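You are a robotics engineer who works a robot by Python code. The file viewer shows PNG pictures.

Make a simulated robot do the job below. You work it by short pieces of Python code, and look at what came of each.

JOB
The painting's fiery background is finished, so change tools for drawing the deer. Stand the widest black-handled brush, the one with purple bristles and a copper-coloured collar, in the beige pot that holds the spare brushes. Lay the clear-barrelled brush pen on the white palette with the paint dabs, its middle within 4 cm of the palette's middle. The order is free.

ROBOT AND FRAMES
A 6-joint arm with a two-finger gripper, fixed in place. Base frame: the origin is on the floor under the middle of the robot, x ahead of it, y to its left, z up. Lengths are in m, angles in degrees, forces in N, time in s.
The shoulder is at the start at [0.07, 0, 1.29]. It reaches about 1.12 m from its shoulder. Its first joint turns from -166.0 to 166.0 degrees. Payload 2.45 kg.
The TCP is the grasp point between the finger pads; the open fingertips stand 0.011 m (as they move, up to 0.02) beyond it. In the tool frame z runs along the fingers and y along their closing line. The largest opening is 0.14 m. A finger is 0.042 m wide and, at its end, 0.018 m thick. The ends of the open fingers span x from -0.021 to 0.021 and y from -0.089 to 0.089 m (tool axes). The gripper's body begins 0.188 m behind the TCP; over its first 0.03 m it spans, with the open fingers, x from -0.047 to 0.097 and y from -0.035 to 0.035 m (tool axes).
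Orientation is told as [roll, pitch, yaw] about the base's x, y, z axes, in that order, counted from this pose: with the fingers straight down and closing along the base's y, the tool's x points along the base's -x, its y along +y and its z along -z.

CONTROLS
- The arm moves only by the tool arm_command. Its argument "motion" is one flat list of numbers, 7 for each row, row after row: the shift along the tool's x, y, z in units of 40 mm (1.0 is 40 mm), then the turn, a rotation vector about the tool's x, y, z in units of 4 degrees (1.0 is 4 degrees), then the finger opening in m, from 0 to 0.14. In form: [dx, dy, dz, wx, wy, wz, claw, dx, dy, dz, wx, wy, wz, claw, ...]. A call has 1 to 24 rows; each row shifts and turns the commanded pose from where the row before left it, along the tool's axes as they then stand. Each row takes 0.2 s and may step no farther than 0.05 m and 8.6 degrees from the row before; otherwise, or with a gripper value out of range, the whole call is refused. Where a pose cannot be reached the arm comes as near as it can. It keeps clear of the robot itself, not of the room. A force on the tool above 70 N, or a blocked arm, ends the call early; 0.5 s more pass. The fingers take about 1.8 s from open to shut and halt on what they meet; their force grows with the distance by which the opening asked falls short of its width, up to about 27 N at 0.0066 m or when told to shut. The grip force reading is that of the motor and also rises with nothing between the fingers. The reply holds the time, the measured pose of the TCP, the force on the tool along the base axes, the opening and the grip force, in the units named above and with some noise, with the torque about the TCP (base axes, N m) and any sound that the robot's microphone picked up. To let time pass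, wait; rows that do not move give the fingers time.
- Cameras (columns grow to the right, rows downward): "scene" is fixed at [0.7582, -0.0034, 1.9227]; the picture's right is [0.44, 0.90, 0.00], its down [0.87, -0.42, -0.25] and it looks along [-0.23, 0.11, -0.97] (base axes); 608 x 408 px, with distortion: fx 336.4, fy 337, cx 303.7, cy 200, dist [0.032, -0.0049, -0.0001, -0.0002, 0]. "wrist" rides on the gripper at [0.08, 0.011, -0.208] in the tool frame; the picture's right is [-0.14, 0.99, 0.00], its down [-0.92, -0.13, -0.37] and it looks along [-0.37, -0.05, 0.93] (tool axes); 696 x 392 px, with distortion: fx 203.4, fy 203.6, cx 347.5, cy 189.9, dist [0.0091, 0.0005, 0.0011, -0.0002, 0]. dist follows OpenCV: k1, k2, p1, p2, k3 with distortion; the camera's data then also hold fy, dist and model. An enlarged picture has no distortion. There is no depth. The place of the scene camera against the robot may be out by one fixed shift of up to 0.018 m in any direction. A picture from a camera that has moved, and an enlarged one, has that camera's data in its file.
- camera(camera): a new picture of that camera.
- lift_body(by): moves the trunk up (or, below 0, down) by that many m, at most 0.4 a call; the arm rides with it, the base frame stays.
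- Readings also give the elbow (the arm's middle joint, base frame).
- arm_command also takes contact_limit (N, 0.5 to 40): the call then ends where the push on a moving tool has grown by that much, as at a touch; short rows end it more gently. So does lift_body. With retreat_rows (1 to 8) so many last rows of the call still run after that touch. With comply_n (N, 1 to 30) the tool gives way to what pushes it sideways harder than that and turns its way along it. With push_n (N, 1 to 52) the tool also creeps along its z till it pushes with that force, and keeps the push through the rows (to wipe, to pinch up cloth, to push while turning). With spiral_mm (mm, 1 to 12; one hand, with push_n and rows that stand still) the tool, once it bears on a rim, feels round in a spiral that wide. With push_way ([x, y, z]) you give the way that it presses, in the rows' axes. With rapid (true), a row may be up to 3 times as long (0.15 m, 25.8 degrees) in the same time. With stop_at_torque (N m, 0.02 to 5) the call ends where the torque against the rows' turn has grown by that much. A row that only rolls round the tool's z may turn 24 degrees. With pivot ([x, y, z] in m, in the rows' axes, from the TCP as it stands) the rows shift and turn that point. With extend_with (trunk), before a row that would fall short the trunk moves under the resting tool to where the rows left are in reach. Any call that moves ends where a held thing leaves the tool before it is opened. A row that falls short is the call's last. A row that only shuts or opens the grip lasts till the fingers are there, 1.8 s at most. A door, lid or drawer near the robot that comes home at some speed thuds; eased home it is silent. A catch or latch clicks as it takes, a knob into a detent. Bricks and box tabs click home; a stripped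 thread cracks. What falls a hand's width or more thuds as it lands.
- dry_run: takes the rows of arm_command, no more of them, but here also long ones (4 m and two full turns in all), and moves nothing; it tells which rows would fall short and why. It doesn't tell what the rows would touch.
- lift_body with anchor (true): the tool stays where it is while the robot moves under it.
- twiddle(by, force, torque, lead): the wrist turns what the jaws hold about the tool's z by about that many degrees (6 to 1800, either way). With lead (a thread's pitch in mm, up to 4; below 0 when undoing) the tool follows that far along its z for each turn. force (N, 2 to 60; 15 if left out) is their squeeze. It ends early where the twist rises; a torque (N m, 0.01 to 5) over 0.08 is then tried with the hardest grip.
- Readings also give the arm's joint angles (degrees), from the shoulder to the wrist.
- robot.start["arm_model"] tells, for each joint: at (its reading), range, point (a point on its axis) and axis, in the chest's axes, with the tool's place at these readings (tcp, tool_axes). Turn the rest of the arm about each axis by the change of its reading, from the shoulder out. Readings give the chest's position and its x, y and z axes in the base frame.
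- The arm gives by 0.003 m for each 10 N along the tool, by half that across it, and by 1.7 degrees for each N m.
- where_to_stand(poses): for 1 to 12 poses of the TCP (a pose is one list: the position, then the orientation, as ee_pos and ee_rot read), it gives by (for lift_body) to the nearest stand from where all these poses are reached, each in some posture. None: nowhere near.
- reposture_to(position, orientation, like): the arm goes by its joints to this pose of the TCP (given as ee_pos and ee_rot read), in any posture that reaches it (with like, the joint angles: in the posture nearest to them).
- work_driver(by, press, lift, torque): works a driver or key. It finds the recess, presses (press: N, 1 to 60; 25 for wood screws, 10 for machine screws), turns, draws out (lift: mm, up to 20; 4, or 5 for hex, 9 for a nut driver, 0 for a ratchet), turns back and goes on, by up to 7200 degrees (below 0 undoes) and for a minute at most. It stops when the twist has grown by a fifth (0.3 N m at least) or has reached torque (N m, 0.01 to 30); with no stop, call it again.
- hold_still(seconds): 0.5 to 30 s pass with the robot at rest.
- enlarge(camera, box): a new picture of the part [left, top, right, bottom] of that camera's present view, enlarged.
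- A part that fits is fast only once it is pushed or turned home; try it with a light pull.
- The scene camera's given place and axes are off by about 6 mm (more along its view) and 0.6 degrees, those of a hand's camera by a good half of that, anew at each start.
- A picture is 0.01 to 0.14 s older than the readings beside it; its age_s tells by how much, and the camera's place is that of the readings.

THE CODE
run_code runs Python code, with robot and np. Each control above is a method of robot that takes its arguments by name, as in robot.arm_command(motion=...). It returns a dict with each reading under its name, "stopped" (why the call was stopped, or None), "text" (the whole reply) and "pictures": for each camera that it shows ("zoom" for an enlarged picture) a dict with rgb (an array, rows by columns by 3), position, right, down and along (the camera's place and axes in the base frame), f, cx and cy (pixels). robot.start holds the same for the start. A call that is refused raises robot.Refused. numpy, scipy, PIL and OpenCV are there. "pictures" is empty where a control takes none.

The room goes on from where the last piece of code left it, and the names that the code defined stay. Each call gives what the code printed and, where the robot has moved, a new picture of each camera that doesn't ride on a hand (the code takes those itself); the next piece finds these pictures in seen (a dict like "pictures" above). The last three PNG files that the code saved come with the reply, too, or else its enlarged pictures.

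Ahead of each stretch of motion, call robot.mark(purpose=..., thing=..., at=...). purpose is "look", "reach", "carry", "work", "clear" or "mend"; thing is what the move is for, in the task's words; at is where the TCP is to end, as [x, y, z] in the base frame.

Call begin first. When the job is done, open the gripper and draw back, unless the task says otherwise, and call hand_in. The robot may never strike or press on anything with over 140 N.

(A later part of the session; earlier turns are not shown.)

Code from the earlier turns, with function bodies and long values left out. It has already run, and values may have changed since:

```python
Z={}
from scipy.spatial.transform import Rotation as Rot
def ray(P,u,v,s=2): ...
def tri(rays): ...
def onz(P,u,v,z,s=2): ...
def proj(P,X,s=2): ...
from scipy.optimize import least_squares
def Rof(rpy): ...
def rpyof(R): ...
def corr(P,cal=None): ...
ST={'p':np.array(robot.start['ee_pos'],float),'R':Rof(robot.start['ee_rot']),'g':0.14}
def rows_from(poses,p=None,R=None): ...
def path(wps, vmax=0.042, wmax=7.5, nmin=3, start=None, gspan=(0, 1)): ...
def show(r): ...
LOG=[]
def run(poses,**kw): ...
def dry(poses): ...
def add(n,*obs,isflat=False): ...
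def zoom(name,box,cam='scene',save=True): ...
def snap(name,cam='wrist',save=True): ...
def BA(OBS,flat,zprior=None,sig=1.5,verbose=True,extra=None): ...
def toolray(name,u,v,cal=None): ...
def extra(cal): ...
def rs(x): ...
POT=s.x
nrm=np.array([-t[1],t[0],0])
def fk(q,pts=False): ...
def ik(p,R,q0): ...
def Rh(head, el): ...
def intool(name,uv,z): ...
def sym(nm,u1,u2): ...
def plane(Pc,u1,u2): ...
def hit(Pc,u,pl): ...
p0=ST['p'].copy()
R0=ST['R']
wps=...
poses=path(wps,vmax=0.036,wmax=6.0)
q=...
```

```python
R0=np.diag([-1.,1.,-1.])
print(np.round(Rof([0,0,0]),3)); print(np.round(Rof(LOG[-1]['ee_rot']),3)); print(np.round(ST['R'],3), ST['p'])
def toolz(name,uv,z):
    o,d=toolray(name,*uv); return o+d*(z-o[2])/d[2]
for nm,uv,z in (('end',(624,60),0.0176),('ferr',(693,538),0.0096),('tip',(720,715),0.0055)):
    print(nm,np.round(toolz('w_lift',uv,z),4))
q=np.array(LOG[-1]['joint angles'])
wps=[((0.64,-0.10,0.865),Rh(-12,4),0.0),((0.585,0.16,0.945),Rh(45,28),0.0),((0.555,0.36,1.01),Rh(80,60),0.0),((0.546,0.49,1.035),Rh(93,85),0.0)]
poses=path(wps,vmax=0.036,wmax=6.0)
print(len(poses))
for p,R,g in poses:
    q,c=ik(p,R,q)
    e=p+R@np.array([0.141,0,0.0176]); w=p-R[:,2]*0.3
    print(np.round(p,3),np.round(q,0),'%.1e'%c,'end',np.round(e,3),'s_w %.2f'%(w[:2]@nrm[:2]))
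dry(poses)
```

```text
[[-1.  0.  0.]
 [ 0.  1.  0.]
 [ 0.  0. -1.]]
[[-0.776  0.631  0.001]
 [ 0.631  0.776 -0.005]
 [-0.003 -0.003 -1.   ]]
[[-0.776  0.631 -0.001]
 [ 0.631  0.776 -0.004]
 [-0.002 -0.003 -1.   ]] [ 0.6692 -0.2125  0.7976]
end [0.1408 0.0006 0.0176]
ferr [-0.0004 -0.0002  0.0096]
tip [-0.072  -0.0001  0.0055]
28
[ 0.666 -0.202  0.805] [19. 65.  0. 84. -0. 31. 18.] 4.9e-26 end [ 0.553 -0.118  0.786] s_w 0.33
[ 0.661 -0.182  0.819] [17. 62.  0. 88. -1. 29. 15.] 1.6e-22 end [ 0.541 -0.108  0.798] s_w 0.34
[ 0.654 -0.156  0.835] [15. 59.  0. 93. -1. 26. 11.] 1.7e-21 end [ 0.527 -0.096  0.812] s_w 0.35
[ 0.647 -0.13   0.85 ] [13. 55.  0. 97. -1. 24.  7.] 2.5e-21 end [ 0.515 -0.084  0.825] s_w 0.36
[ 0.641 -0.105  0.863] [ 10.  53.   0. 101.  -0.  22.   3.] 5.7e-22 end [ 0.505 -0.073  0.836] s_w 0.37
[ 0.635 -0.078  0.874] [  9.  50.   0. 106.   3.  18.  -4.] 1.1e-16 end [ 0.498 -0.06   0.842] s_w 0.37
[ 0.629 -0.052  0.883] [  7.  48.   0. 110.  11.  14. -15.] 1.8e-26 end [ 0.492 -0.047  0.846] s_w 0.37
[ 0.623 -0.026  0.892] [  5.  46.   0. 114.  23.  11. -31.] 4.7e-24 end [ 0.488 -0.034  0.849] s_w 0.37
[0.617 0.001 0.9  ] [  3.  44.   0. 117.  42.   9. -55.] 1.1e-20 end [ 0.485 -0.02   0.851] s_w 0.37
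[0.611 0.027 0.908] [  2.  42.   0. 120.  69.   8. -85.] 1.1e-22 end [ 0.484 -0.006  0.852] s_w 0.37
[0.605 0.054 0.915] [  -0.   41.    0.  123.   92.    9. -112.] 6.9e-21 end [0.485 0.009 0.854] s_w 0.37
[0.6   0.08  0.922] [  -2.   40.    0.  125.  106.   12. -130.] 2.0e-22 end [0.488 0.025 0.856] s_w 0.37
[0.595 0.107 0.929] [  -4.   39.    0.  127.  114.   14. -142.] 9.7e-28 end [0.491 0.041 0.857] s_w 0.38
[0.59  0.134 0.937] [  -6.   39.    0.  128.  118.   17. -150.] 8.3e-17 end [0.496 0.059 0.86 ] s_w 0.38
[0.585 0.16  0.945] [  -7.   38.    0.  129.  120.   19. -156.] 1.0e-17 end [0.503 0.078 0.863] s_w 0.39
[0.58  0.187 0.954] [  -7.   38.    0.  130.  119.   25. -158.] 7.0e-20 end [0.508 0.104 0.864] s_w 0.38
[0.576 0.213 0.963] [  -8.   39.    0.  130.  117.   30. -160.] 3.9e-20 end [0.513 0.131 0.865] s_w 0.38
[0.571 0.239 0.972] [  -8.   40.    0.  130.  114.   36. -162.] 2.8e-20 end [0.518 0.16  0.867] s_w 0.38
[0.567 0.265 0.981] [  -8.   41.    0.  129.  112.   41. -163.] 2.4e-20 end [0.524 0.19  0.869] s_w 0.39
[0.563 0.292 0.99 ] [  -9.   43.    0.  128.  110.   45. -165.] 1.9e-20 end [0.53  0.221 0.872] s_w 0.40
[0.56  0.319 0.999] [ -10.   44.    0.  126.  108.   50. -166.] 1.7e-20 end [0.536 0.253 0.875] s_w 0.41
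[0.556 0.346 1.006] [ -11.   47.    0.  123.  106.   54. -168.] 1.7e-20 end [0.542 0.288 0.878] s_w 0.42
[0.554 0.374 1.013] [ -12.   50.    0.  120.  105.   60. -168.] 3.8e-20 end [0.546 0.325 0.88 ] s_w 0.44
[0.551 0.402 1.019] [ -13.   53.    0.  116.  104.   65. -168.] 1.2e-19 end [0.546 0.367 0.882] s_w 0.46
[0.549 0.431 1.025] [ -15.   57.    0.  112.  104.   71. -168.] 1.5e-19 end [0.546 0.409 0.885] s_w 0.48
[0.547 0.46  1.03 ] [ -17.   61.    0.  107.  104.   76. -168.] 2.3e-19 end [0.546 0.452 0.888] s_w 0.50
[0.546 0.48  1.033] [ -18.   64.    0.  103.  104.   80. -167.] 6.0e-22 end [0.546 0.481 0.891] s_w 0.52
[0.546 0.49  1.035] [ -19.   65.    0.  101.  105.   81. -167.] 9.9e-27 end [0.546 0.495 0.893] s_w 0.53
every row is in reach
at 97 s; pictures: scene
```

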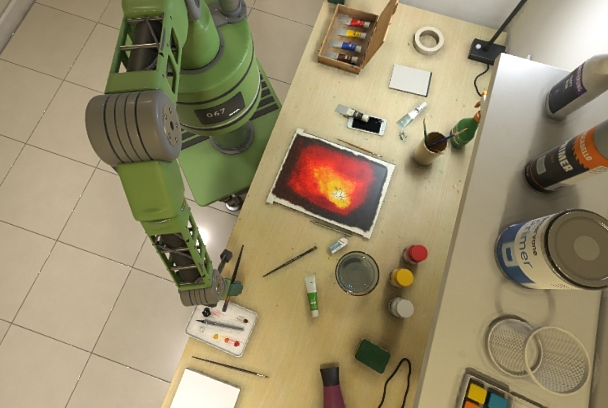

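```python
qs=np.array(LOG[-1]['joint angles'])
qs,_=ik(ST['p'],ST['R'],qs)
pe=np.array([0.546,0.49,1.035]); Re=Rh(93,85)
qe,_=ik(pe,Re,np.array([-19,65,0,101,105,81,-167.]))
def jpath(qs,qe,n,bump=None):
    v=np.minimum(1,np.minimum(np.arange(1,n+1)/3.0,np.arange(n,0,-1)/3.5)); u=np.cumsum(v)/v.sum()
    out=[]
    for x in u:
        q=qs+(qe-qs)*x
        if bump is not None: q=q+bump(x)
        p,R=fk(q); out.append((p,R,0.0,q))
    return out
bump=lambda x: np.array([0,-10,0,10,0,0,0.])*np.sin(np.pi*x**0.8)
for bb in (None,bump):
    JP=jpath(qs,qe,28,bb)
    for p,R,g,q in JP:
        e=p+R@np.array([0.141,0,0.0176]); t=p+R@np.array([-0.073,0,0.0055]); c=p+R@np.array([0.1,0.011,-0.208])
        print(np.round(p,3),np.round(rpyof(R),0),np.round(q,0),'end',np.round(e,3),'tipz %.3f camz %.3f s %.2f'%(t[2],c[2],p[:2]@nrm[:2]))
    rows=rows_from([x[:3] for x in JP]); print(np.linalg.norm(rows[:,:3],axis=1).max()*0.04,np.linalg.norm(rows[:,3:6],axis=1).max()*4)
```

```text
[ 0.666 -0.201  0.797] [  0.   1. -37.] [19. 66.  0. 82.  1. 33. 18.] end [ 0.554 -0.116  0.782] tipz 0.790 camz 1.006 s 0.33
[ 0.661 -0.179  0.795] [  1.   3. -34.] [18. 66.  0. 82.  4. 34. 13.] end [ 0.543 -0.1    0.785] tipz 0.786 camz 1.009 s 0.34
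[ 0.652 -0.145  0.794] [  3.   6. -28.] [16. 66.  0. 83.  8. 36.  5.] end [ 0.528 -0.077  0.791] tipz 0.781 camz 1.012 s 0.36
[ 0.644 -0.111  0.795] [  6.   8. -23.] [15. 66.  0. 84. 12. 38. -2.] end [ 0.513 -0.055  0.797] tipz 0.779 camz 1.015 s 0.38
[ 0.635 -0.077  0.796] [ 10.  10. -17.] [13. 66.  0. 85. 16. 40. -9.] end [ 0.5   -0.033  0.804] tipz 0.778 camz 1.017 s 0.39
[ 0.626 -0.043  0.799] [ 13.  11. -11.] [ 12.  66.   0.  85.  20.  42. -16.] end [ 0.488 -0.012  0.809] tipz 0.779 camz 1.019 s 0.41
[ 0.618 -0.009  0.803] [18. 12. -5.] [ 10.  66.   0.  86.  24.  44. -24.] end [0.477 0.008 0.815] tipz 0.783 camz 1.020 s 0.43
[0.609 0.025 0.808] [22. 11.  1.] [  9.  66.   0.  87.  28.  46. -31.] end [0.468 0.029 0.82 ] tipz 0.789 camz 1.021 s 0.45
[0.601 0.058 0.814] [26. 10.  7.] [  7.  66.   0.  88.  32.  48. -38.] end [0.46  0.049 0.824] tipz 0.797 camz 1.020 s 0.47
[0.594 0.091 0.822] [31.  8. 12.] [  6.  66.   0.  88.  36.  49. -45.] end [0.453 0.07  0.827] tipz 0.807 camz 1.018 s 0.48
[0.586 0.123 0.831] [35.  5. 17.] [  4.  66.   0.  89.  40.  51. -53.] end [0.448 0.092 0.829] tipz 0.820 camz 1.016 s 0.50
[0.579 0.154 0.84 ] [39.  2. 21.] [  3.  66.   0.  90.  45.  53. -60.] end [0.443 0.114 0.831] tipz 0.834 camz 1.012 s 0.52
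[0.573 0.185 0.851] [42. -2. 25.] [  1.  66.   0.  91.  49.  55. -67.] end [0.441 0.136 0.832] tipz 0.850 camz 1.008 s 0.54
[0.567 0.215 0.862] [45. -7. 28.] [ -0.  66.   0.  92.  53.  57. -75.] end [0.439 0.16  0.833] tipz 0.867 camz 1.003 s 0.55
[0.562 0.244 0.874] [ 48. -12.  31.] [ -2.  66.   0.  92.  57.  59. -82.] end [0.439 0.185 0.833] tipz 0.886 camz 0.997 s 0.57
[0.557 0.271 0.887] [ 50. -18.  33.] [ -3.  66.   0.  93.  61.  61. -89.] end [0.44  0.211 0.833] tipz 0.906 camz 0.991 s 0.59
[0.553 0.298 0.9  ] [ 52. -24.  35.] [ -5.  66.   0.  94.  65.  63. -96.] end [0.443 0.237 0.834] tipz 0.926 camz 0.985 s 0.60
[0.549 0.323 0.914] [ 54. -30.  37.] [  -6.   66.    0.   95.   69.   65. -104.] end [0.447 0.265 0.835] tipz 0.947 camz 0.978 s 0.62
[0.547 0.348 0.928] [ 55. -36.  38.] [  -8.   66.    0.   95.   73.   67. -111.] end [0.452 0.293 0.837] tipz 0.968 camz 0.972 s 0.63
[0.545 0.371 0.942] [ 56. -42.  39.] [  -9.   66.    0.   96.   77.   69. -118.] end [0.459 0.321 0.84 ] tipz 0.989 camz 0.967 s 0.65
[0.543 0.392 0.956] [ 57. -49.  39.] [ -11.   66.    0.   97.   81.   71. -126.] end [0.468 0.35  0.843] tipz 1.009 camz 0.962 s 0.66
[0.542 0.413 0.971] [ 56. -56.  40.] [ -12.   66.    0.   98.   85.   72. -133.] end [0.478 0.378 0.849] tipz 1.029 camz 0.958 s 0.68
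[0.542 0.432 0.985] [ 56. -62.  41.] [ -14.   66.    0.   98.   89.   74. -140.] end [0.49  0.405 0.855] tipz 1.048 camz 0.955 s 0.69
[0.543 0.449 0.999] [ 53. -69.  43.] [ -15.   65.    0.   99.   94.   76. -147.] end [0.503 0.432 0.863] tipz 1.066 camz 0.953 s 0.70
[0.543 0.465 1.012] [ 48. -76.  47.] [ -17.   65.    0.  100.   98.   78. -155.] end [0.518 0.457 0.873] tipz 1.082 camz 0.952 s 0.71
[0.545 0.478 1.024] [ 36. -81.  58.] [ -18.   65.    0.  101.  101.   80. -161.] end [0.531 0.477 0.882] tipz 1.095 camz 0.952 s 0.72
[0.545 0.486 1.031] [ 17. -84.  76.] [ -19.   65.    0.  101.  103.   81. -165.] end [0.541 0.489 0.889] tipz 1.103 camz 0.953 s 0.73
[0.546 0.49  1.035] [ -0. -85.  93.] [ -19.   65.    0.  101.  105.   81. -167.] end [0.546 0.495 0.893] tipz 1.107 camz 0.954 s 0.73
0.03529028229803691 6.78183830706063
[ 0.664 -0.201  0.803] [  0.   1. -37.] [19. 65.  0. 83.  1. 33. 18.] end [ 0.552 -0.115  0.788] tipz 0.797 camz 1.013 s 0.33
[ 0.656 -0.177  0.811] [  1.   3. -34.] [18. 64.  0. 85.  4. 34. 13.] end [ 0.538 -0.098  0.801] tipz 0.802 camz 1.024 s 0.34
[ 0.643 -0.142  0.821] [  3.   6. -28.] [16. 62.  0. 87.  8. 36.  5.] end [ 0.518 -0.074  0.818] tipz 0.808 camz 1.039 s 0.35
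[ 0.63  -0.107  0.831] [  6.   8. -23.] [15. 61.  0. 89. 12. 38. -2.] end [ 0.5   -0.051  0.834] tipz 0.815 camz 1.051 s 0.37
[ 0.618 -0.073  0.84 ] [ 10.  10. -17.] [13. 60.  0. 91. 16. 40. -9.] end [ 0.483 -0.029  0.848] tipz 0.822 camz 1.061 s 0.38
[ 0.606 -0.038  0.849] [ 13.  11. -11.] [ 12.  59.   0.  93.  20.  42. -16.] end [ 0.468 -0.008  0.86 ] tipz 0.830 camz 1.070 s 0.40
[ 0.595 -0.005  0.859] [18. 12. -5.] [ 10.  58.   0.  94.  24.  44. -24.] end [0.454 0.013 0.871] tipz 0.839 camz 1.076 s 0.42
[0.584 0.029 0.868] [22. 11.  1.] [  9.  57.   0.  96.  28.  46. -31.] end [0.443 0.033 0.88 ] tipz 0.849 camz 1.081 s 0.43
[0.575 0.062 0.878] [26. 10.  7.] [  7.  57.   0.  97.  32.  48. -38.] end [0.433 0.053 0.887] tipz 0.860 camz 1.083 s 0.45
[0.565 0.094 0.887] [31.  8. 12.] [  6.  56.   0.  98.  36.  49. -45.] end [0.425 0.073 0.892] tipz 0.873 camz 1.084 s 0.47
[0.557 0.125 0.897] [35.  5. 17.] [  4.  56.   0.  99.  40.  51. -53.] end [0.419 0.094 0.896] tipz 0.886 camz 1.082 s 0.48
[0.55  0.156 0.907] [39.  2. 21.] [  3.  56.   0. 100.  45.  53. -60.] end [0.414 0.115 0.898] tipz 0.901 camz 1.079 s 0.50
[0.544 0.186 0.917] [42. -2. 25.] [  1.  56.   0. 101.  49.  55. -67.] end [0.412 0.137 0.898] tipz 0.916 camz 1.074 s 0.52
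[0.539 0.215 0.927] [45. -7. 28.] [ -0.  56.   0. 101.  53.  57. -75.] end [0.411 0.16  0.897] tipz 0.932 camz 1.067 s 0.53
[0.535 0.243 0.937] [ 48. -12.  31.] [ -2.  56.   0. 102.  57.  59. -82.] end [0.412 0.184 0.896] tipz 0.949 camz 1.060 s 0.55
[0.531 0.27  0.947] [ 50. -18.  33.] [ -3.  57.   0. 102.  61.  61. -89.] end [0.415 0.209 0.893] tipz 0.966 camz 1.051 s 0.57
[0.529 0.296 0.957] [ 52. -24.  35.] [ -5.  57.   0. 102.  65.  63. -96.] end [0.419 0.235 0.89 ] tipz 0.983 camz 1.041 s 0.58
[0.528 0.321 0.966] [ 54. -30.  37.] [  -6.   58.    0.  102.   69.   65. -104.] end [0.425 0.262 0.887] tipz 0.999 camz 1.030 s 0.60
[0.527 0.345 0.975] [ 55. -36.  38.] [  -8.   59.    0.  102.   73.   67. -111.] end [0.433 0.29  0.884] tipz 1.016 camz 1.020 s 0.62
[0.528 0.368 0.984] [ 56. -42.  39.] [  -9.   59.    0.  102.   77.   69. -118.] end [0.443 0.318 0.882] tipz 1.031 camz 1.009 s 0.63
[0.529 0.39  0.993] [ 57. -49.  39.] [ -11.   60.    0.  102.   81.   71. -126.] end [0.454 0.347 0.88 ] tipz 1.046 camz 0.999 s 0.65
[0.531 0.41  1.001] [ 56. -56.  40.] [ -12.   61.    0.  102.   85.   72. -133.] end [0.467 0.375 0.879] tipz 1.060 camz 0.989 s 0.67
[0.533 0.429 1.009] [ 56. -62.  41.] [ -14.   62.    0.  102.   89.   74. -140.] end [0.481 0.403 0.88 ] tipz 1.073 camz 0.979 s 0.68
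[0.536 0.447 1.017] [ 53. -69.  43.] [ -15.   63.    0.  102.   94.   76. -147.] end [0.497 0.43  0.881] tipz 1.084 camz 0.971 s 0.70
[0.539 0.464 1.024] [ 48. -76.  47.] [ -17.   64.    0.  102.   98.   78. -155.] end [0.514 0.456 0.884] tipz 1.094 camz 0.963 s 0.71
[0.543 0.478 1.03 ] [ 36. -81.  58.] [ -18.   65.    0.  102.  101.   80. -161.] end [0.529 0.476 0.888] tipz 1.101 camz 0.958 s 0.72
[0.545 0.486 1.033] [ 17. -84.  76.] [ -19.   65.    0.  101.  103.   81. -165.] end [0.54  0.489 0.891] tipz 1.105 camz 0.955 s 0.73
[0.546 0.49  1.035] [ -0. -85.  93.] [ -19.   65.    0.  101.  105.   81. -167.] end [0.546 0.495 0.893] tipz 1.107 camz 0.954 s 0.73
0.03860657317558369 6.781838307060637
at 97 s; pictures: none, as the robot has not moved
```

```python
pe=np.array([0.545,0.515,1.032]); Re=Rh(93,86)
qe,_=ik(pe,Re,np.array([-19,65,0,101,105,81,-167.]))
bump=lambda x: np.array([0,-10,0,10,0,0,0.])*np.sin(np.pi*x**0.7)
JP=jpath(qs,qe,24,bump)
poses=[x[:3] for x in JP]
rows=rows_from(poses); print(qe, np.linalg.norm(rows[:,:3],axis=1).max()*0.04,np.linalg.norm(rows[:,3:6],axis=1).max()*4)
print(np.round([p for p,_,_ in poses[:4]],3))
t=robot.dry_run(motion=[float(x) for x in rows.ravel()])['text']; print(t)
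if 'every row is in reach' in t and np.linalg.norm(rows[:,3:6],axis=1).max()*4<8.55 and np.linalg.norm(rows[:,:3],axis=1).max()*0.04<0.0495:
    r=run(poses)
    snap('w_p1','wrist')
    zoom('w_p1z',[250,150,450,390],'wrist')
    zoom('s_p1',[375,95,495,190])
```

```text
[ -21.7266   66.8307    0.       99.2423  107.2863   81.6767 -166.6876] 0.047095232300968536 8.02194976130626
[[ 0.662 -0.198  0.808]
 [ 0.652 -0.169  0.819]
 [ 0.637 -0.126  0.832]
 [ 0.623 -0.083  0.842]]
every row is in reach
{'t': 102.4, 'ee_pos': [0.5497, 0.5178, 1.0348], 'ee_rot': [-4.9, -86.3, 97.7], 'ft_force': [0.1, 0.4, 0.0], 'wrist_torque': [-0.01, -0.01, 0.01], 'finger_gap': 0.0102, 'grip_force': 26.9, 'joint angles': [-21.8, 66.9, 0.0, 98.7, 107.7, 81.8, -166.6], 'stopped': None}
at 102 s; pictures: scene, w_p1.png, w_p1z.png, s_p1.png
```

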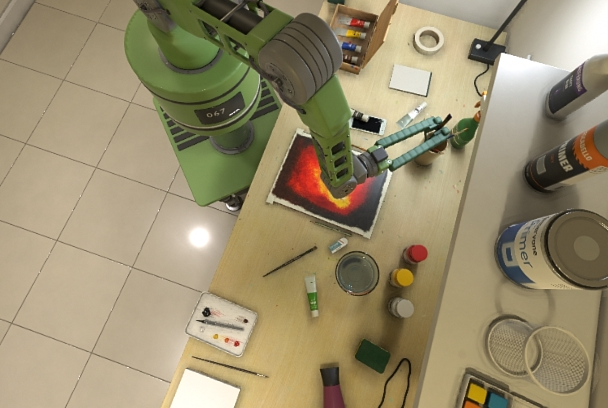

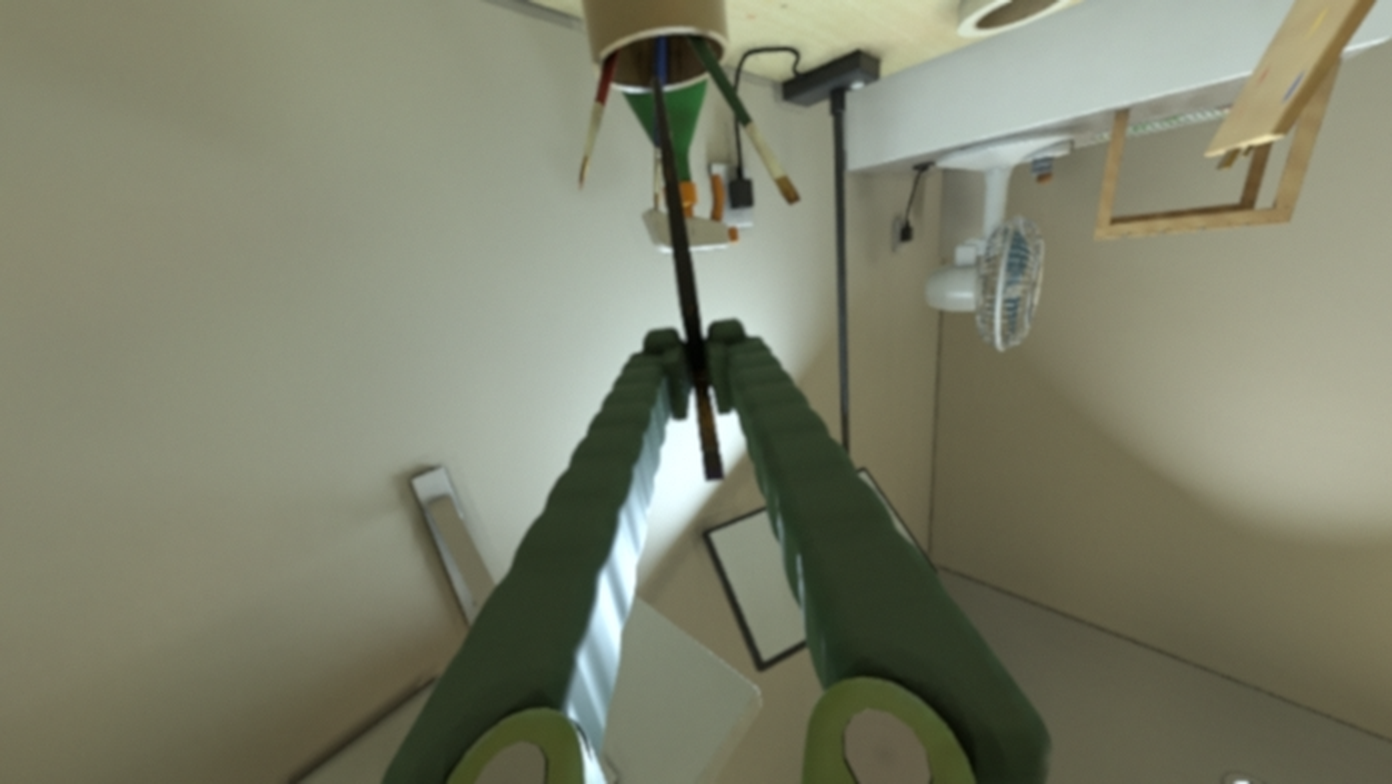

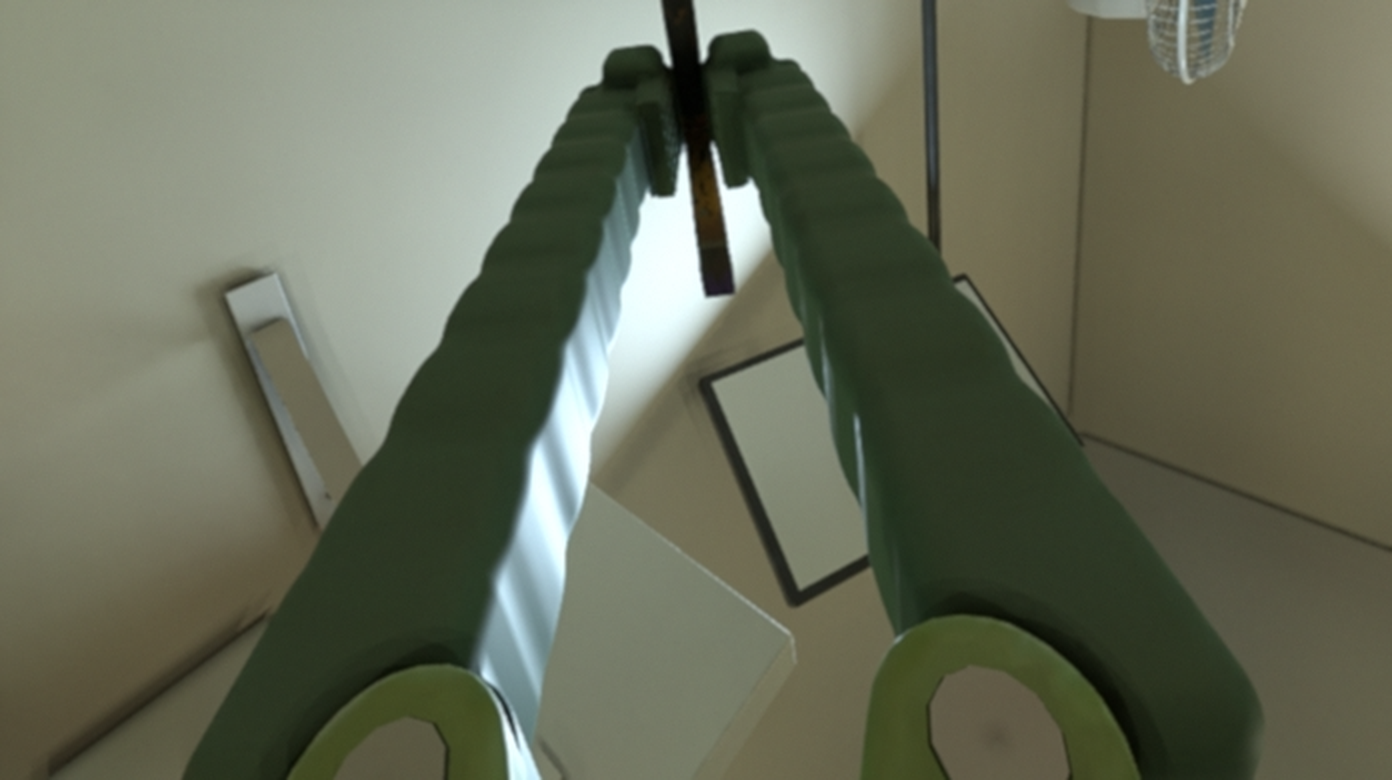

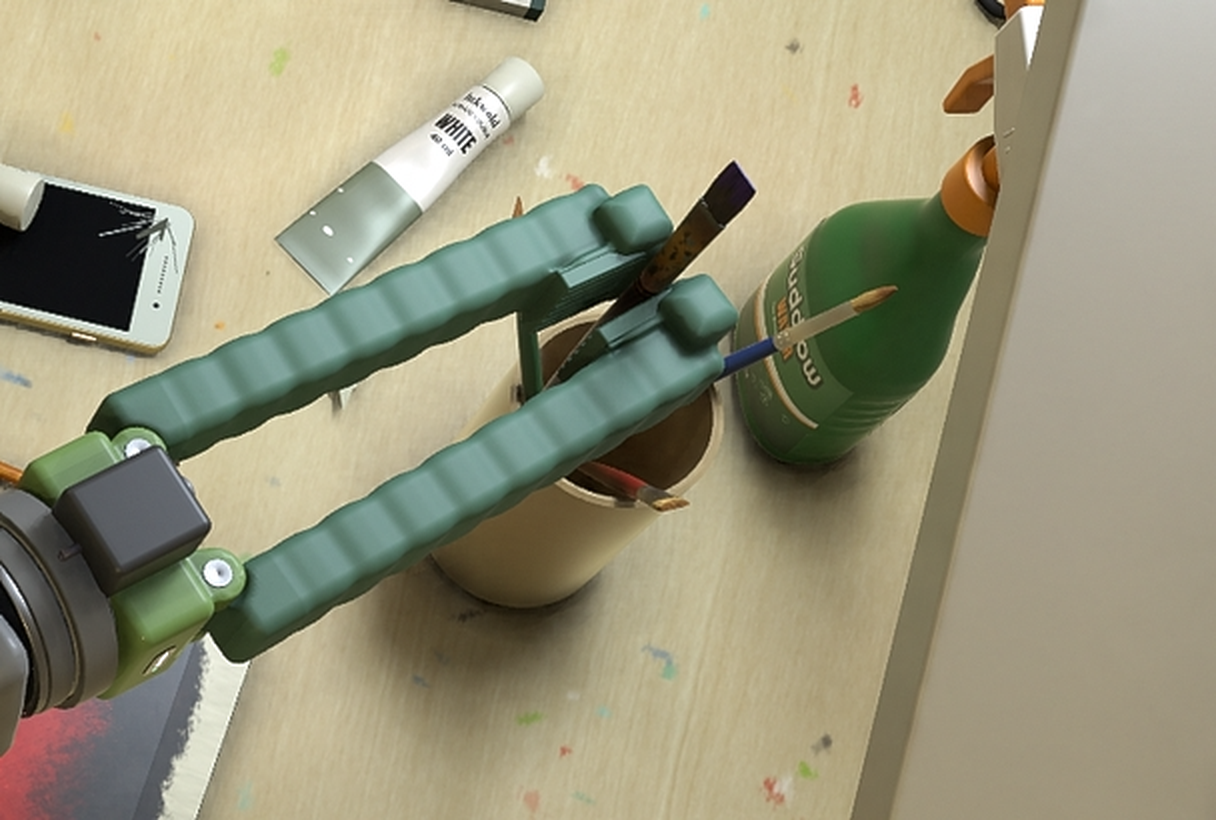

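```python
zoom('w_pot',[230,0,450,124],'wrist')
```

```text
at 102 s; pictures: w_pot.png
```

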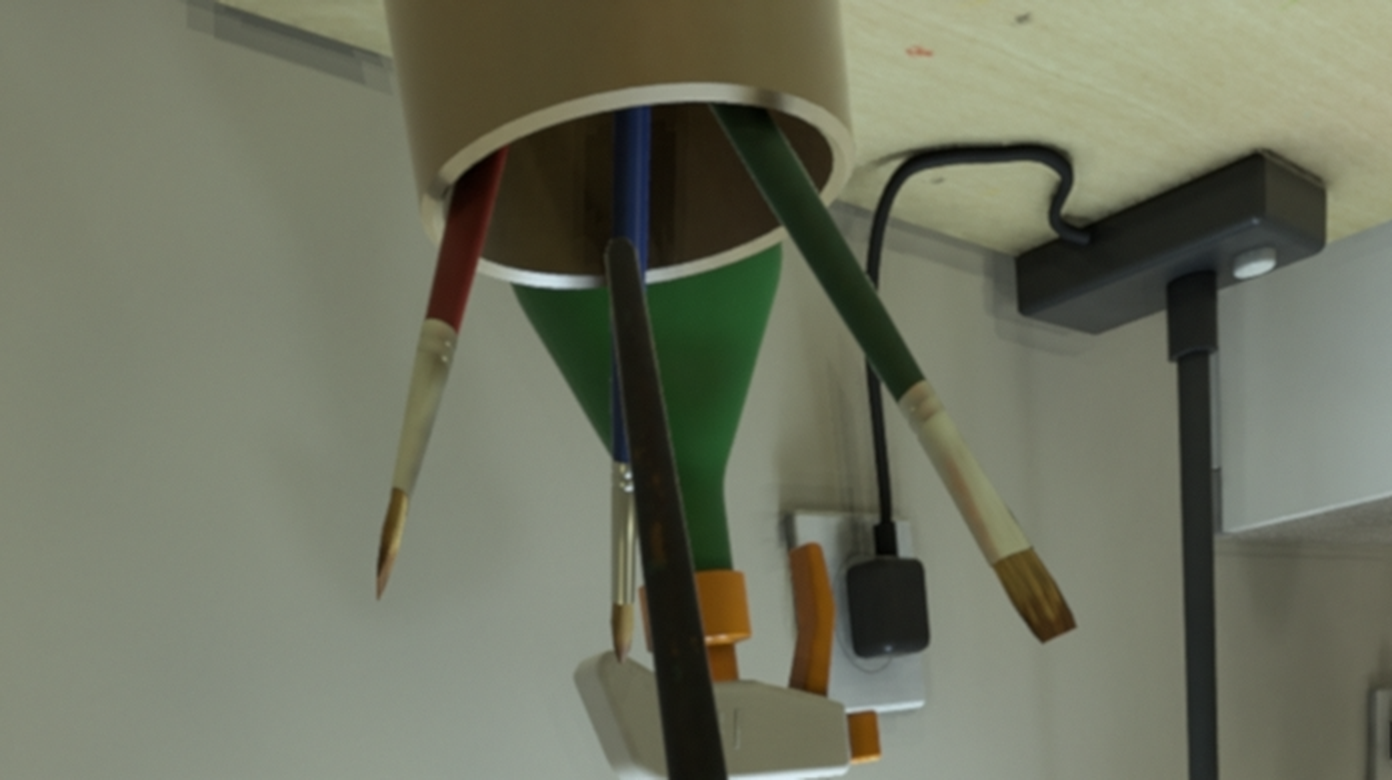

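```python
S=corr(Z['s_pot']); W=corr(Z['w_pot'])
pts={'g_tip':((428,150),(1060,636)),'g_bri':((427,228),(1011,556)),'g_fer':((435,297),(912,390)),
     'r_tip':((655,566),(379,598)),'r_bri':((612,565),(400,490)),'r_fer':((592,550),(441,322)),
     'b_tip':((941,273),(620,661)),'b_bri':((882,297),(622,604)),'b_fer':((775,349),(623,462))}
X={}
for k,(a,b) in pts.items():
    X[k],e=tri([ray(S,*a),ray(W,*b)]); print(k,np.round(X[k],4),np.round(e,4))
# rim fit
rimS=[(552,305),(416,425),(706,440),(570,572),(470,326),(650,345),(450,515),(660,541)]
rimW=[(690,83),(600,91),(500,127),(440,170),(421,215),(500,279),(580,289),(700,270),(835,200),(855,160),(800,97)]
def res(x):
    out=[]
    for P,L in ((S,rimS),(W,rimW)):
        a=np.radians(np.arange(0,360,0.5)); C=np.array([proj(P,[x[0]+x[3]*np.cos(t),x[1]+x[3]*np.sin(t),x[2]]) for t in a])
        for u in L:
            d=np.linalg.norm(C-np.array(u),axis=1); i=d.argmin(); t=C[(i+1)%720]-C[i-1]; t/=np.linalg.norm(t); v=np.array(u)-C[i]
            out.append(t[0]*v[1]-t[1]*v[0])
    return np.array(out)
s=least_squares(res,[0.545,0.6,0.861,0.041],x_scale=0.001,diff_step=1e-4); print('rim',np.round(s.x,4),np.round(s.fun,1))
RIM=s.x
# extra points on the handles: planes through each camera
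lines={'g':([(435,297),(443,380),(457,490)],[(912,390),(830,250),(742,112)]),
       'r':([(592,550),(545,526),(492,503)],[(441,322),(462,230),(482,170)]),
       'b':([(775,349),(650,405),(475,488)],[(623,462),(630,220),(632,110)])}
LN={}
for k,(a,b) in lines.items():
    a=a+[pts[k+'_bri'][0]]; b=b+[pts[k+'_bri'][1]]
    ns=[]
    for P,L in ((S,a),(W,b)):
        D=np.array([ray(P,*u)[1] for u in L]); n=np.linalg.svd(D)[2][-1]; ns.append((n,n@np.array(P['position'])))
    d=np.cross(ns[0][0],ns[1][0]); sn=np.linalg.norm(d); d/=d[2]
    f=lambda z:np.linalg.solve(np.array([ns[0][0],ns[1][0],[0,0,1]]),[ns[0][1],ns[1][1],z])
    LN[k]=(f(0.757),f(0.861),f(X[k+'_tip'][2]))
    print(k,'sin',round(sn,2),[np.round(v-np.r_[RIM[:2],0],4) for v in LN[k]])
print('end in tool',toolz('w_pot',(620,241),0.0176))
p,rpy=Z['w_pot']['ee']; print('end',np.array(p)+Rof(rpy)@toolz('w_pot',(620,241),0.0176), 'grip',np.array(p)+Rof(rpy)@np.array([0,0,0.0096]))
print(ST['p'],p, Rot.from_matrix(ST['R'].T@Rof(rpy)).as_rotvec(degrees=True))
```

```text
g_tip [0.479  0.5586 0.9525] [0.0005 0.0005]
g_bri [0.4913 0.5545 0.9381] [0.0026 0.0026]
g_fer [0.5031 0.5634 0.9083] [0.0011 0.0011]
r_tip [0.6021 0.5636 0.929 ] [0.0001 0.0001]
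r_bri [0.5942 0.5629 0.9125] [0.0003 0.0003]
r_fer [0.5831 0.5767 0.8841] [0.0005 0.0005]
b_tip [0.5647 0.6736 0.9365] [0.0004 0.0004]
b_bri [0.5614 0.6639 0.9241] [0.0002 0.0002]
b_fer [0.5557 0.6479 0.8957] [0.0002 0.0002]
rim [0.5446 0.5995 0.8618 0.0418] [-2.8 -3.7  1.4 -0.7 -3.5 -3.3 -1.7 -2.4  2.1  4.4  1.3 -0.3 -2.   2.9  5.8  3.4  2.   0.8  2.6]
g sin 0.68 [array([ 0.0291, -0.0008,  0.757 ]), array([-0.0203, -0.0243,  0.861 ]), array([-0.0638, -0.0451,  0.9525])]
r sin 0.58 [array([-0.0133,  0.0305,  0.757 ]), array([ 0.0294, -0.0131,  0.861 ]), array([ 0.0574, -0.0416,  0.929 ])]
b sin 0.05 [array([-0.0192, -0.0079,  0.757 ]), array([0.0034, 0.041 , 0.861 ]), array([0.0198, 0.0764, 0.9365])]
end in tool [0.1416 0.0003 0.0176]
end [0.5498 0.5263 0.8924] grip [0.5492 0.5274 1.0342]
[0.545 0.515 1.032] [0.5497, 0.5178, 1.0348] [ 0.2106 -0.313  -0.3024]
at 102 s; pictures: none, as the robot has not moved
```

```python
def toolx(name,uv,x):
    o,d=toolray(name,*uv); return o+d*(x-o[0])/d[0]
print('scene, left finger top outer edge')
for uv in [(600,185),(560,197),(440,245),(300,315),(110,400),(640,185),(672,222)]:
    print(uv,np.round(toolx('s_p1',uv,-0.021),4),np.round(toolx('s_p1',uv,-0.026),4))
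print('wrist')
for uv in [(470,305),(890,248),(425,385),(965,345),(365,495),(1052,465),(292,600),(1125,590),(515,250),(835,208)]:
    print(uv,np.round(toolx('w_cl',uv,0.018),4),np.round(toolx('w_cl',uv,0.021),4),np.round(toolx('w_cl',uv,0.026),4))
zoom('s_fing',[420,105,470,145])
zoom('w_fing',[290,140,410,230],'wrist')
```

```text
scene, left finger top outer edge
(600, 185) [-0.021   0.0318  0.0052] [-0.026   0.0304  0.0015]
(560, 197) [-0.021   0.0342 -0.0092] [-0.026   0.0328 -0.0128]
(440, 245) [-0.021   0.0379 -0.0544] [-0.026   0.0364 -0.0577]
(300, 315) [-0.021   0.0379 -0.1088] [-0.026   0.0365 -0.1118]
(110, 400) [-0.021   0.0409 -0.179 ] [-0.026   0.0394 -0.1815]
(640, 185) [-0.021   0.0258  0.017 ] [-0.026   0.0244  0.0133]
(672, 222) [-0.021   0.01    0.0186] [-0.026   0.0087  0.0148]
wrist
(470, 305) [ 0.018  -0.0332 -0.0005] [ 0.021  -0.0311 -0.0103] [ 0.026  -0.0277 -0.0266]
(890, 248) [ 0.018   0.0359 -0.0021] [ 0.021   0.0347 -0.0119] [ 0.026   0.0326 -0.0281]
(425, 385) [ 0.018  -0.0346 -0.0353] [ 0.021  -0.0325 -0.0434] [ 0.026 -0.029 -0.057]
(965, 345) [ 0.018   0.0385 -0.0484] [ 0.021   0.0371 -0.0559] [ 0.026   0.0349 -0.0685]
(365, 495) [ 0.018  -0.0357 -0.0692] [ 0.021  -0.0336 -0.0758] [ 0.026  -0.03   -0.0867]
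(1052, 465) [ 0.018   0.04   -0.0848] [ 0.021   0.0386 -0.0906] [ 0.026   0.0362 -0.1003]
(292, 600) [ 0.018  -0.0383 -0.092 ] [ 0.021  -0.036  -0.0974] [ 0.026  -0.0322 -0.1066]
(1125, 590) [ 0.018   0.0396 -0.1095] [ 0.021   0.0382 -0.1142] [ 0.026   0.0359 -0.1219]
(515, 250) [ 0.018  -0.0291  0.0299] [ 0.021  -0.0272  0.0187] [ 0.026  -0.0241 -0.0001]
(835, 208) [0.018  0.0304 0.0269] [0.021  0.0294 0.0158] [ 0.026   0.0278 -0.0027]
at 102 s; pictures: s_fing.png, w_fing.png
```

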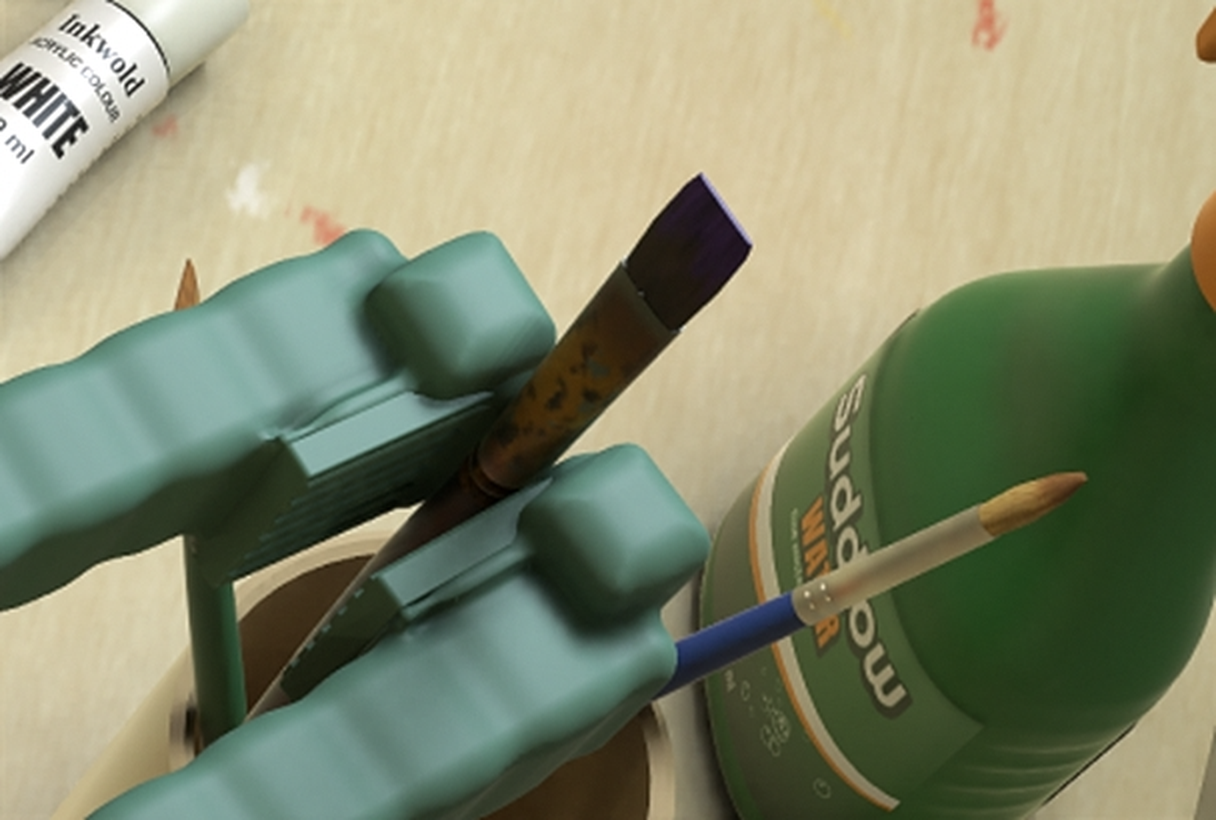

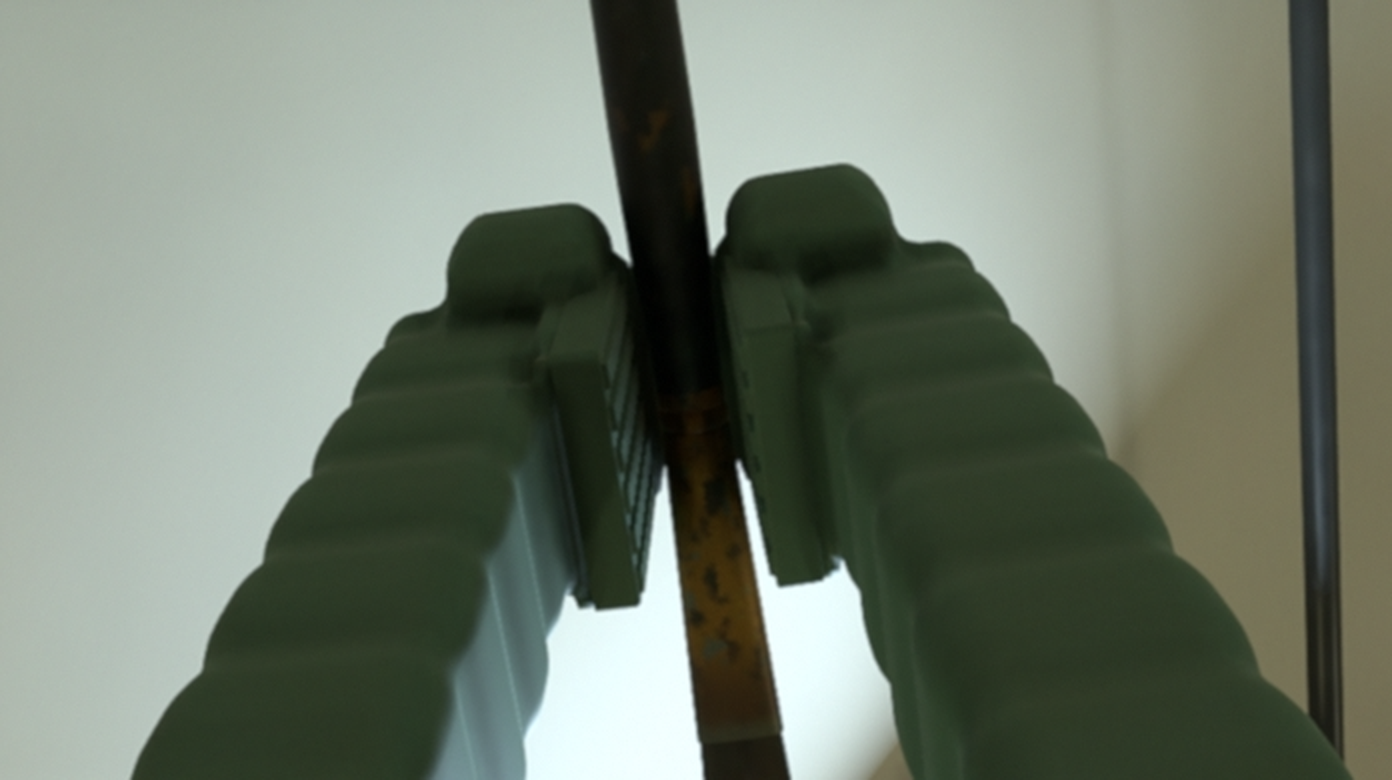

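```python
C=np.r_[RIM[:2],0]
def seg(a,b,n=60): return np.array(a)+np.linspace(0,1,n)[:,None]*(np.array(b)-np.array(a))
SP={'g':seg(LN['g'][0],LN['g'][2]),'r':seg(LN['r'][0],LN['r'][2]),'b':seg(C+[-0.017,-0.031,0.757],X['b_tip'])}
def sprad(P): 
    z=P[:,2]; return np.interp(z,[0.757,0.85,0.9,0.95],[0.002,0.0045,0.0035,0.003])
al=np.linspace(0,0.215,44); brad=np.interp(al,[0,0.11,0.142,0.215],[0.0023,0.0053,0.0048,0.006])
BT=np.array([0.1414,0.0003,0.0176])+al[:,None]*np.array([-0.9984,-0.002,-0.0566])
def boxd(P,lo,hi,r=0.003):
    lo=np.array(lo)+r; hi=np.array(hi)-r
    d=np.maximum(lo-P,P-hi); return np.linalg.norm(np.maximum(d,0),axis=1)+np.minimum(d.max(1),0)-r
def clear(p,R,op=0.0):
    B=p+BT@R.T; out={}
    for k,P in SP.items():
        out['b'+k]=(np.linalg.norm(B[:,None]-P[None],axis=2)-brad[:,None]-sprad(P)[None]).min()
        T=(P-p)@R
        d=np.minimum.reduce([boxd(T,[-0.026,-0.0275-op,0.0],[0.026,0.0275+op,0.02]),boxd(T,[-0.021,-0.034-op,-0.03],[0.021,0.034+op,0.008]),boxd(T,[-0.021,-0.039-op,-0.2],[0.021,0.039+op,-0.03])])
        out['f'+k]=(d-sprad(P)).min()
    m=B[:,2]<0.863
    out['wall']=(0.038-np.linalg.norm(B[m,:2]-C[:2],axis=1)-brad[m]).min() if m.any() else 1
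    out['cam']=(p+R@np.array([0.1,0.011,-0.22]))[2]-0.76
    out['rim']=min((p+R@np.array([0.026,s*0.027,0.01]))[2] for s in (-1,1))-0.862
    return out
def Rp(head,el,roll): return Rh(head,el)@Rot.from_euler('z',roll,degrees=True).as_matrix()
def pose(x,zend=0.757):
    R=Rp(*x[2:5]); e=C+[x[0],x[1],zend]; return e-R@BT[0],R
from scipy.optimize import differential_evolution
for elmax,zend in ((87,0.757),(90,0.757),(92,0.757),(90,0.765),(90,0.775)):
    def cost(x):
        c=clear(*pose(x,zend),op=0.003); 
        return -min(c['bg'],c['br'],c['bb'],c['fg'],c['fr'],c['fb'],c['wall']+0.001,c['rim'])
    s=differential_evolution(cost,[(-0.02,0.025),(-0.035,0.0),(88,115),(80,elmax),(-8,8)],seed=1,maxiter=60,popsize=12,tol=1e-4)
    p,R=pose(s.x,zend); q,_=ik(p,R,qe)
    print(elmax,zend,np.round(s.x,4),np.round(p,4),{k:round(v*1000,1) for k,v in clear(p,R,0.003).items()},np.round(q))
```

```text
87 0.757 [  0.0126  -0.0262 114.9808  86.7594  -7.9798] [0.5438 0.5564 0.8978] {'bg': np.float64(7.7), 'fg': np.float64(1.6), 'br': np.float64(23.5), 'fr': np.float64(1.5), 'bb': np.float64(18.3), 'fb': np.float64(43.5), 'wall': np.float64(0.5), 'cam': np.float64(49.9), 'rim': np.float64(5.8)} [ -24.   96.    0.   48.   87.   88. -152.]
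90 0.757 [  0.0088  -0.0206 114.9365  89.8362  -7.8081] [0.5436 0.5553 0.8972] {'bg': np.float64(4.8), 'fg': np.float64(2.1), 'br': np.float64(23.3), 'fr': np.float64(2.1), 'bb': np.float64(13.6), 'fb': np.float64(43.5), 'wall': np.float64(1.1), 'cam': np.float64(37.2), 'rim': np.float64(5.7)} [ -24.   99.    0.   44.   89.   91. -151.]
92 0.757 [  0.0064  -0.0183 114.9337  91.4268  -7.3095] [0.5438 0.5546 0.8968] {'bg': np.float64(3.6), 'fg': np.float64(2.2), 'br': np.float64(23.3), 'fr': np.float64(2.2), 'bb': np.float64(11.2), 'fb': np.float64(43.6), 'wall': np.float64(1.2), 'cam': np.float64(30.8), 'rim': np.float64(5.8)} [ -23.  101.    0.   42.   90.   92. -150.]
90 0.765 [  0.0103  -0.0221 114.9883  89.2314  -7.7761] [0.5445 0.5552 0.9054] {'bg': np.float64(6.0), 'fg': np.float64(3.0), 'br': np.float64(22.2), 'fr': np.float64(3.0), 'bb': np.float64(16.0), 'fb': np.float64(47.6), 'wall': np.float64(2.0), 'cam': np.float64(47.8), 'rim': np.float64(13.8)} [ -23.   97.    0.   47.   88.   90. -152.]
90 0.775 [  0.0115  -0.0217 114.987   89.5428  -7.8382] [0.5459 0.5549 0.9153] {'bg': np.float64(6.3), 'fg': np.float64(4.0), 'br': np.float64(20.2), 'fr': np.float64(4.0), 'bb': np.float64(17.6), 'fb': np.float64(52.8), 'wall': np.float64(3.0), 'cam': np.float64(56.4), 'rim': np.float64(23.7)} [ -23.   96.    0.   48.   88.   91. -152.]
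at 102 s; pictures: none, as the robot has not moved
```

```python
for hmax,elmax,zend in ((96,90,0.757),(102,88,0.757),(102,90,0.757),(102,91.5,0.757)):
    def cost(x):
        c=clear(*pose(x,zend),op=0.003); 
        return -min(c['bg']-0.002,c['br'],c['bb'],c['fg'],c['fr'],c['fb'],c['wall']+0.001,c['rim'])
    s=differential_evolution(cost,[(-0.02,0.025),(-0.035,0.0),(88,hmax),(80,elmax),(-8,8)],seed=1,maxiter=70,popsize=12,tol=1e-4)
    p,R=pose(s.x,zend); q,_=ik(p,R,qe)
    print(hmax,elmax,np.round(s.x,4),np.round(p,4),{k:float(round(v*1000,1)) for k,v in clear(p,R,0.003).items()},np.round(q))
    print('  brush dir',np.round(R@np.array([-0.9984,-0.002,-0.0566]),3),'joints at',np.round(fk(q,True)[2][3:],3).tolist())
```

```text
96 90 [-0.0055 -0.0272 88.0346 89.954   5.7644] [0.5531 0.5543 0.8977] {'bg': 7.8, 'fg': -0.0, 'br': 22.3, 'fr': -0.0, 'bb': 6.1, 'fb': 49.7, 'wall': -1.0, 'cam': 39.5, 'rim': 7.1} [ -26.   88.    0.   82.  118.   85. -165.]
  brush dir [ 0.1   -0.059  0.993] joints at [[0.444, 0.186, 1.268], [0.499, 0.213, 1.155], [0.542, 0.235, 0.898], [0.544, 0.304, 0.898]]
102 88 [-0.0064 -0.0312 88.0103 87.9128  5.9742] [0.5528 0.5553 0.8981] {'bg': 9.0, 'fg': -0.3, 'br': 22.7, 'fr': -0.3, 'bb': 6.1, 'fb': 49.5, 'wall': -1.3, 'cam': 47.9, 'rim': 7.1} [ -27.   86.    0.   84.  118.   83. -165.]
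  brush dir [ 0.105 -0.024  0.994] joints at [[0.444, 0.187, 1.28], [0.499, 0.214, 1.167], [0.542, 0.236, 0.91], [0.544, 0.306, 0.907]]
102 90 [  0.0177  -0.0247 101.8484  89.9856  -7.5444] [0.5481 0.5539 0.8972] {'bg': 10.8, 'fg': 0.1, 'br': 20.4, 'fr': 0.1, 'bb': 22.6, 'fb': 49.4, 'wall': -0.9, 'cam': 36.7, 'rim': 5.9} [ -24.   92.    0.   67.  101.   86. -166.]
  brush dir [-0.115 -0.082  0.99 ] joints at [[0.449, 0.168, 1.239], [0.525, 0.201, 1.14], [0.614, 0.241, 0.897], [0.599, 0.309, 0.897]]
102 91.5 [  0.0126  -0.0229 101.9829  91.4203  -5.4869] [0.5487 0.5533 0.8973] {'bg': 8.7, 'fg': 0.3, 'br': 21.0, 'fr': 0.3, 'bb': 18.6, 'fb': 49.6, 'wall': -0.7, 'cam': 31.3, 'rim': 7.1} [ -24.   93.    0.   65.  101.   87. -164.]
  brush dir [-0.075 -0.099  0.992] joints at [[0.448, 0.167, 1.23], [0.525, 0.201, 1.131], [0.615, 0.24, 0.889], [0.601, 0.309, 0.891]]
at 102 s; pictures: none, as the robot has not moved
```

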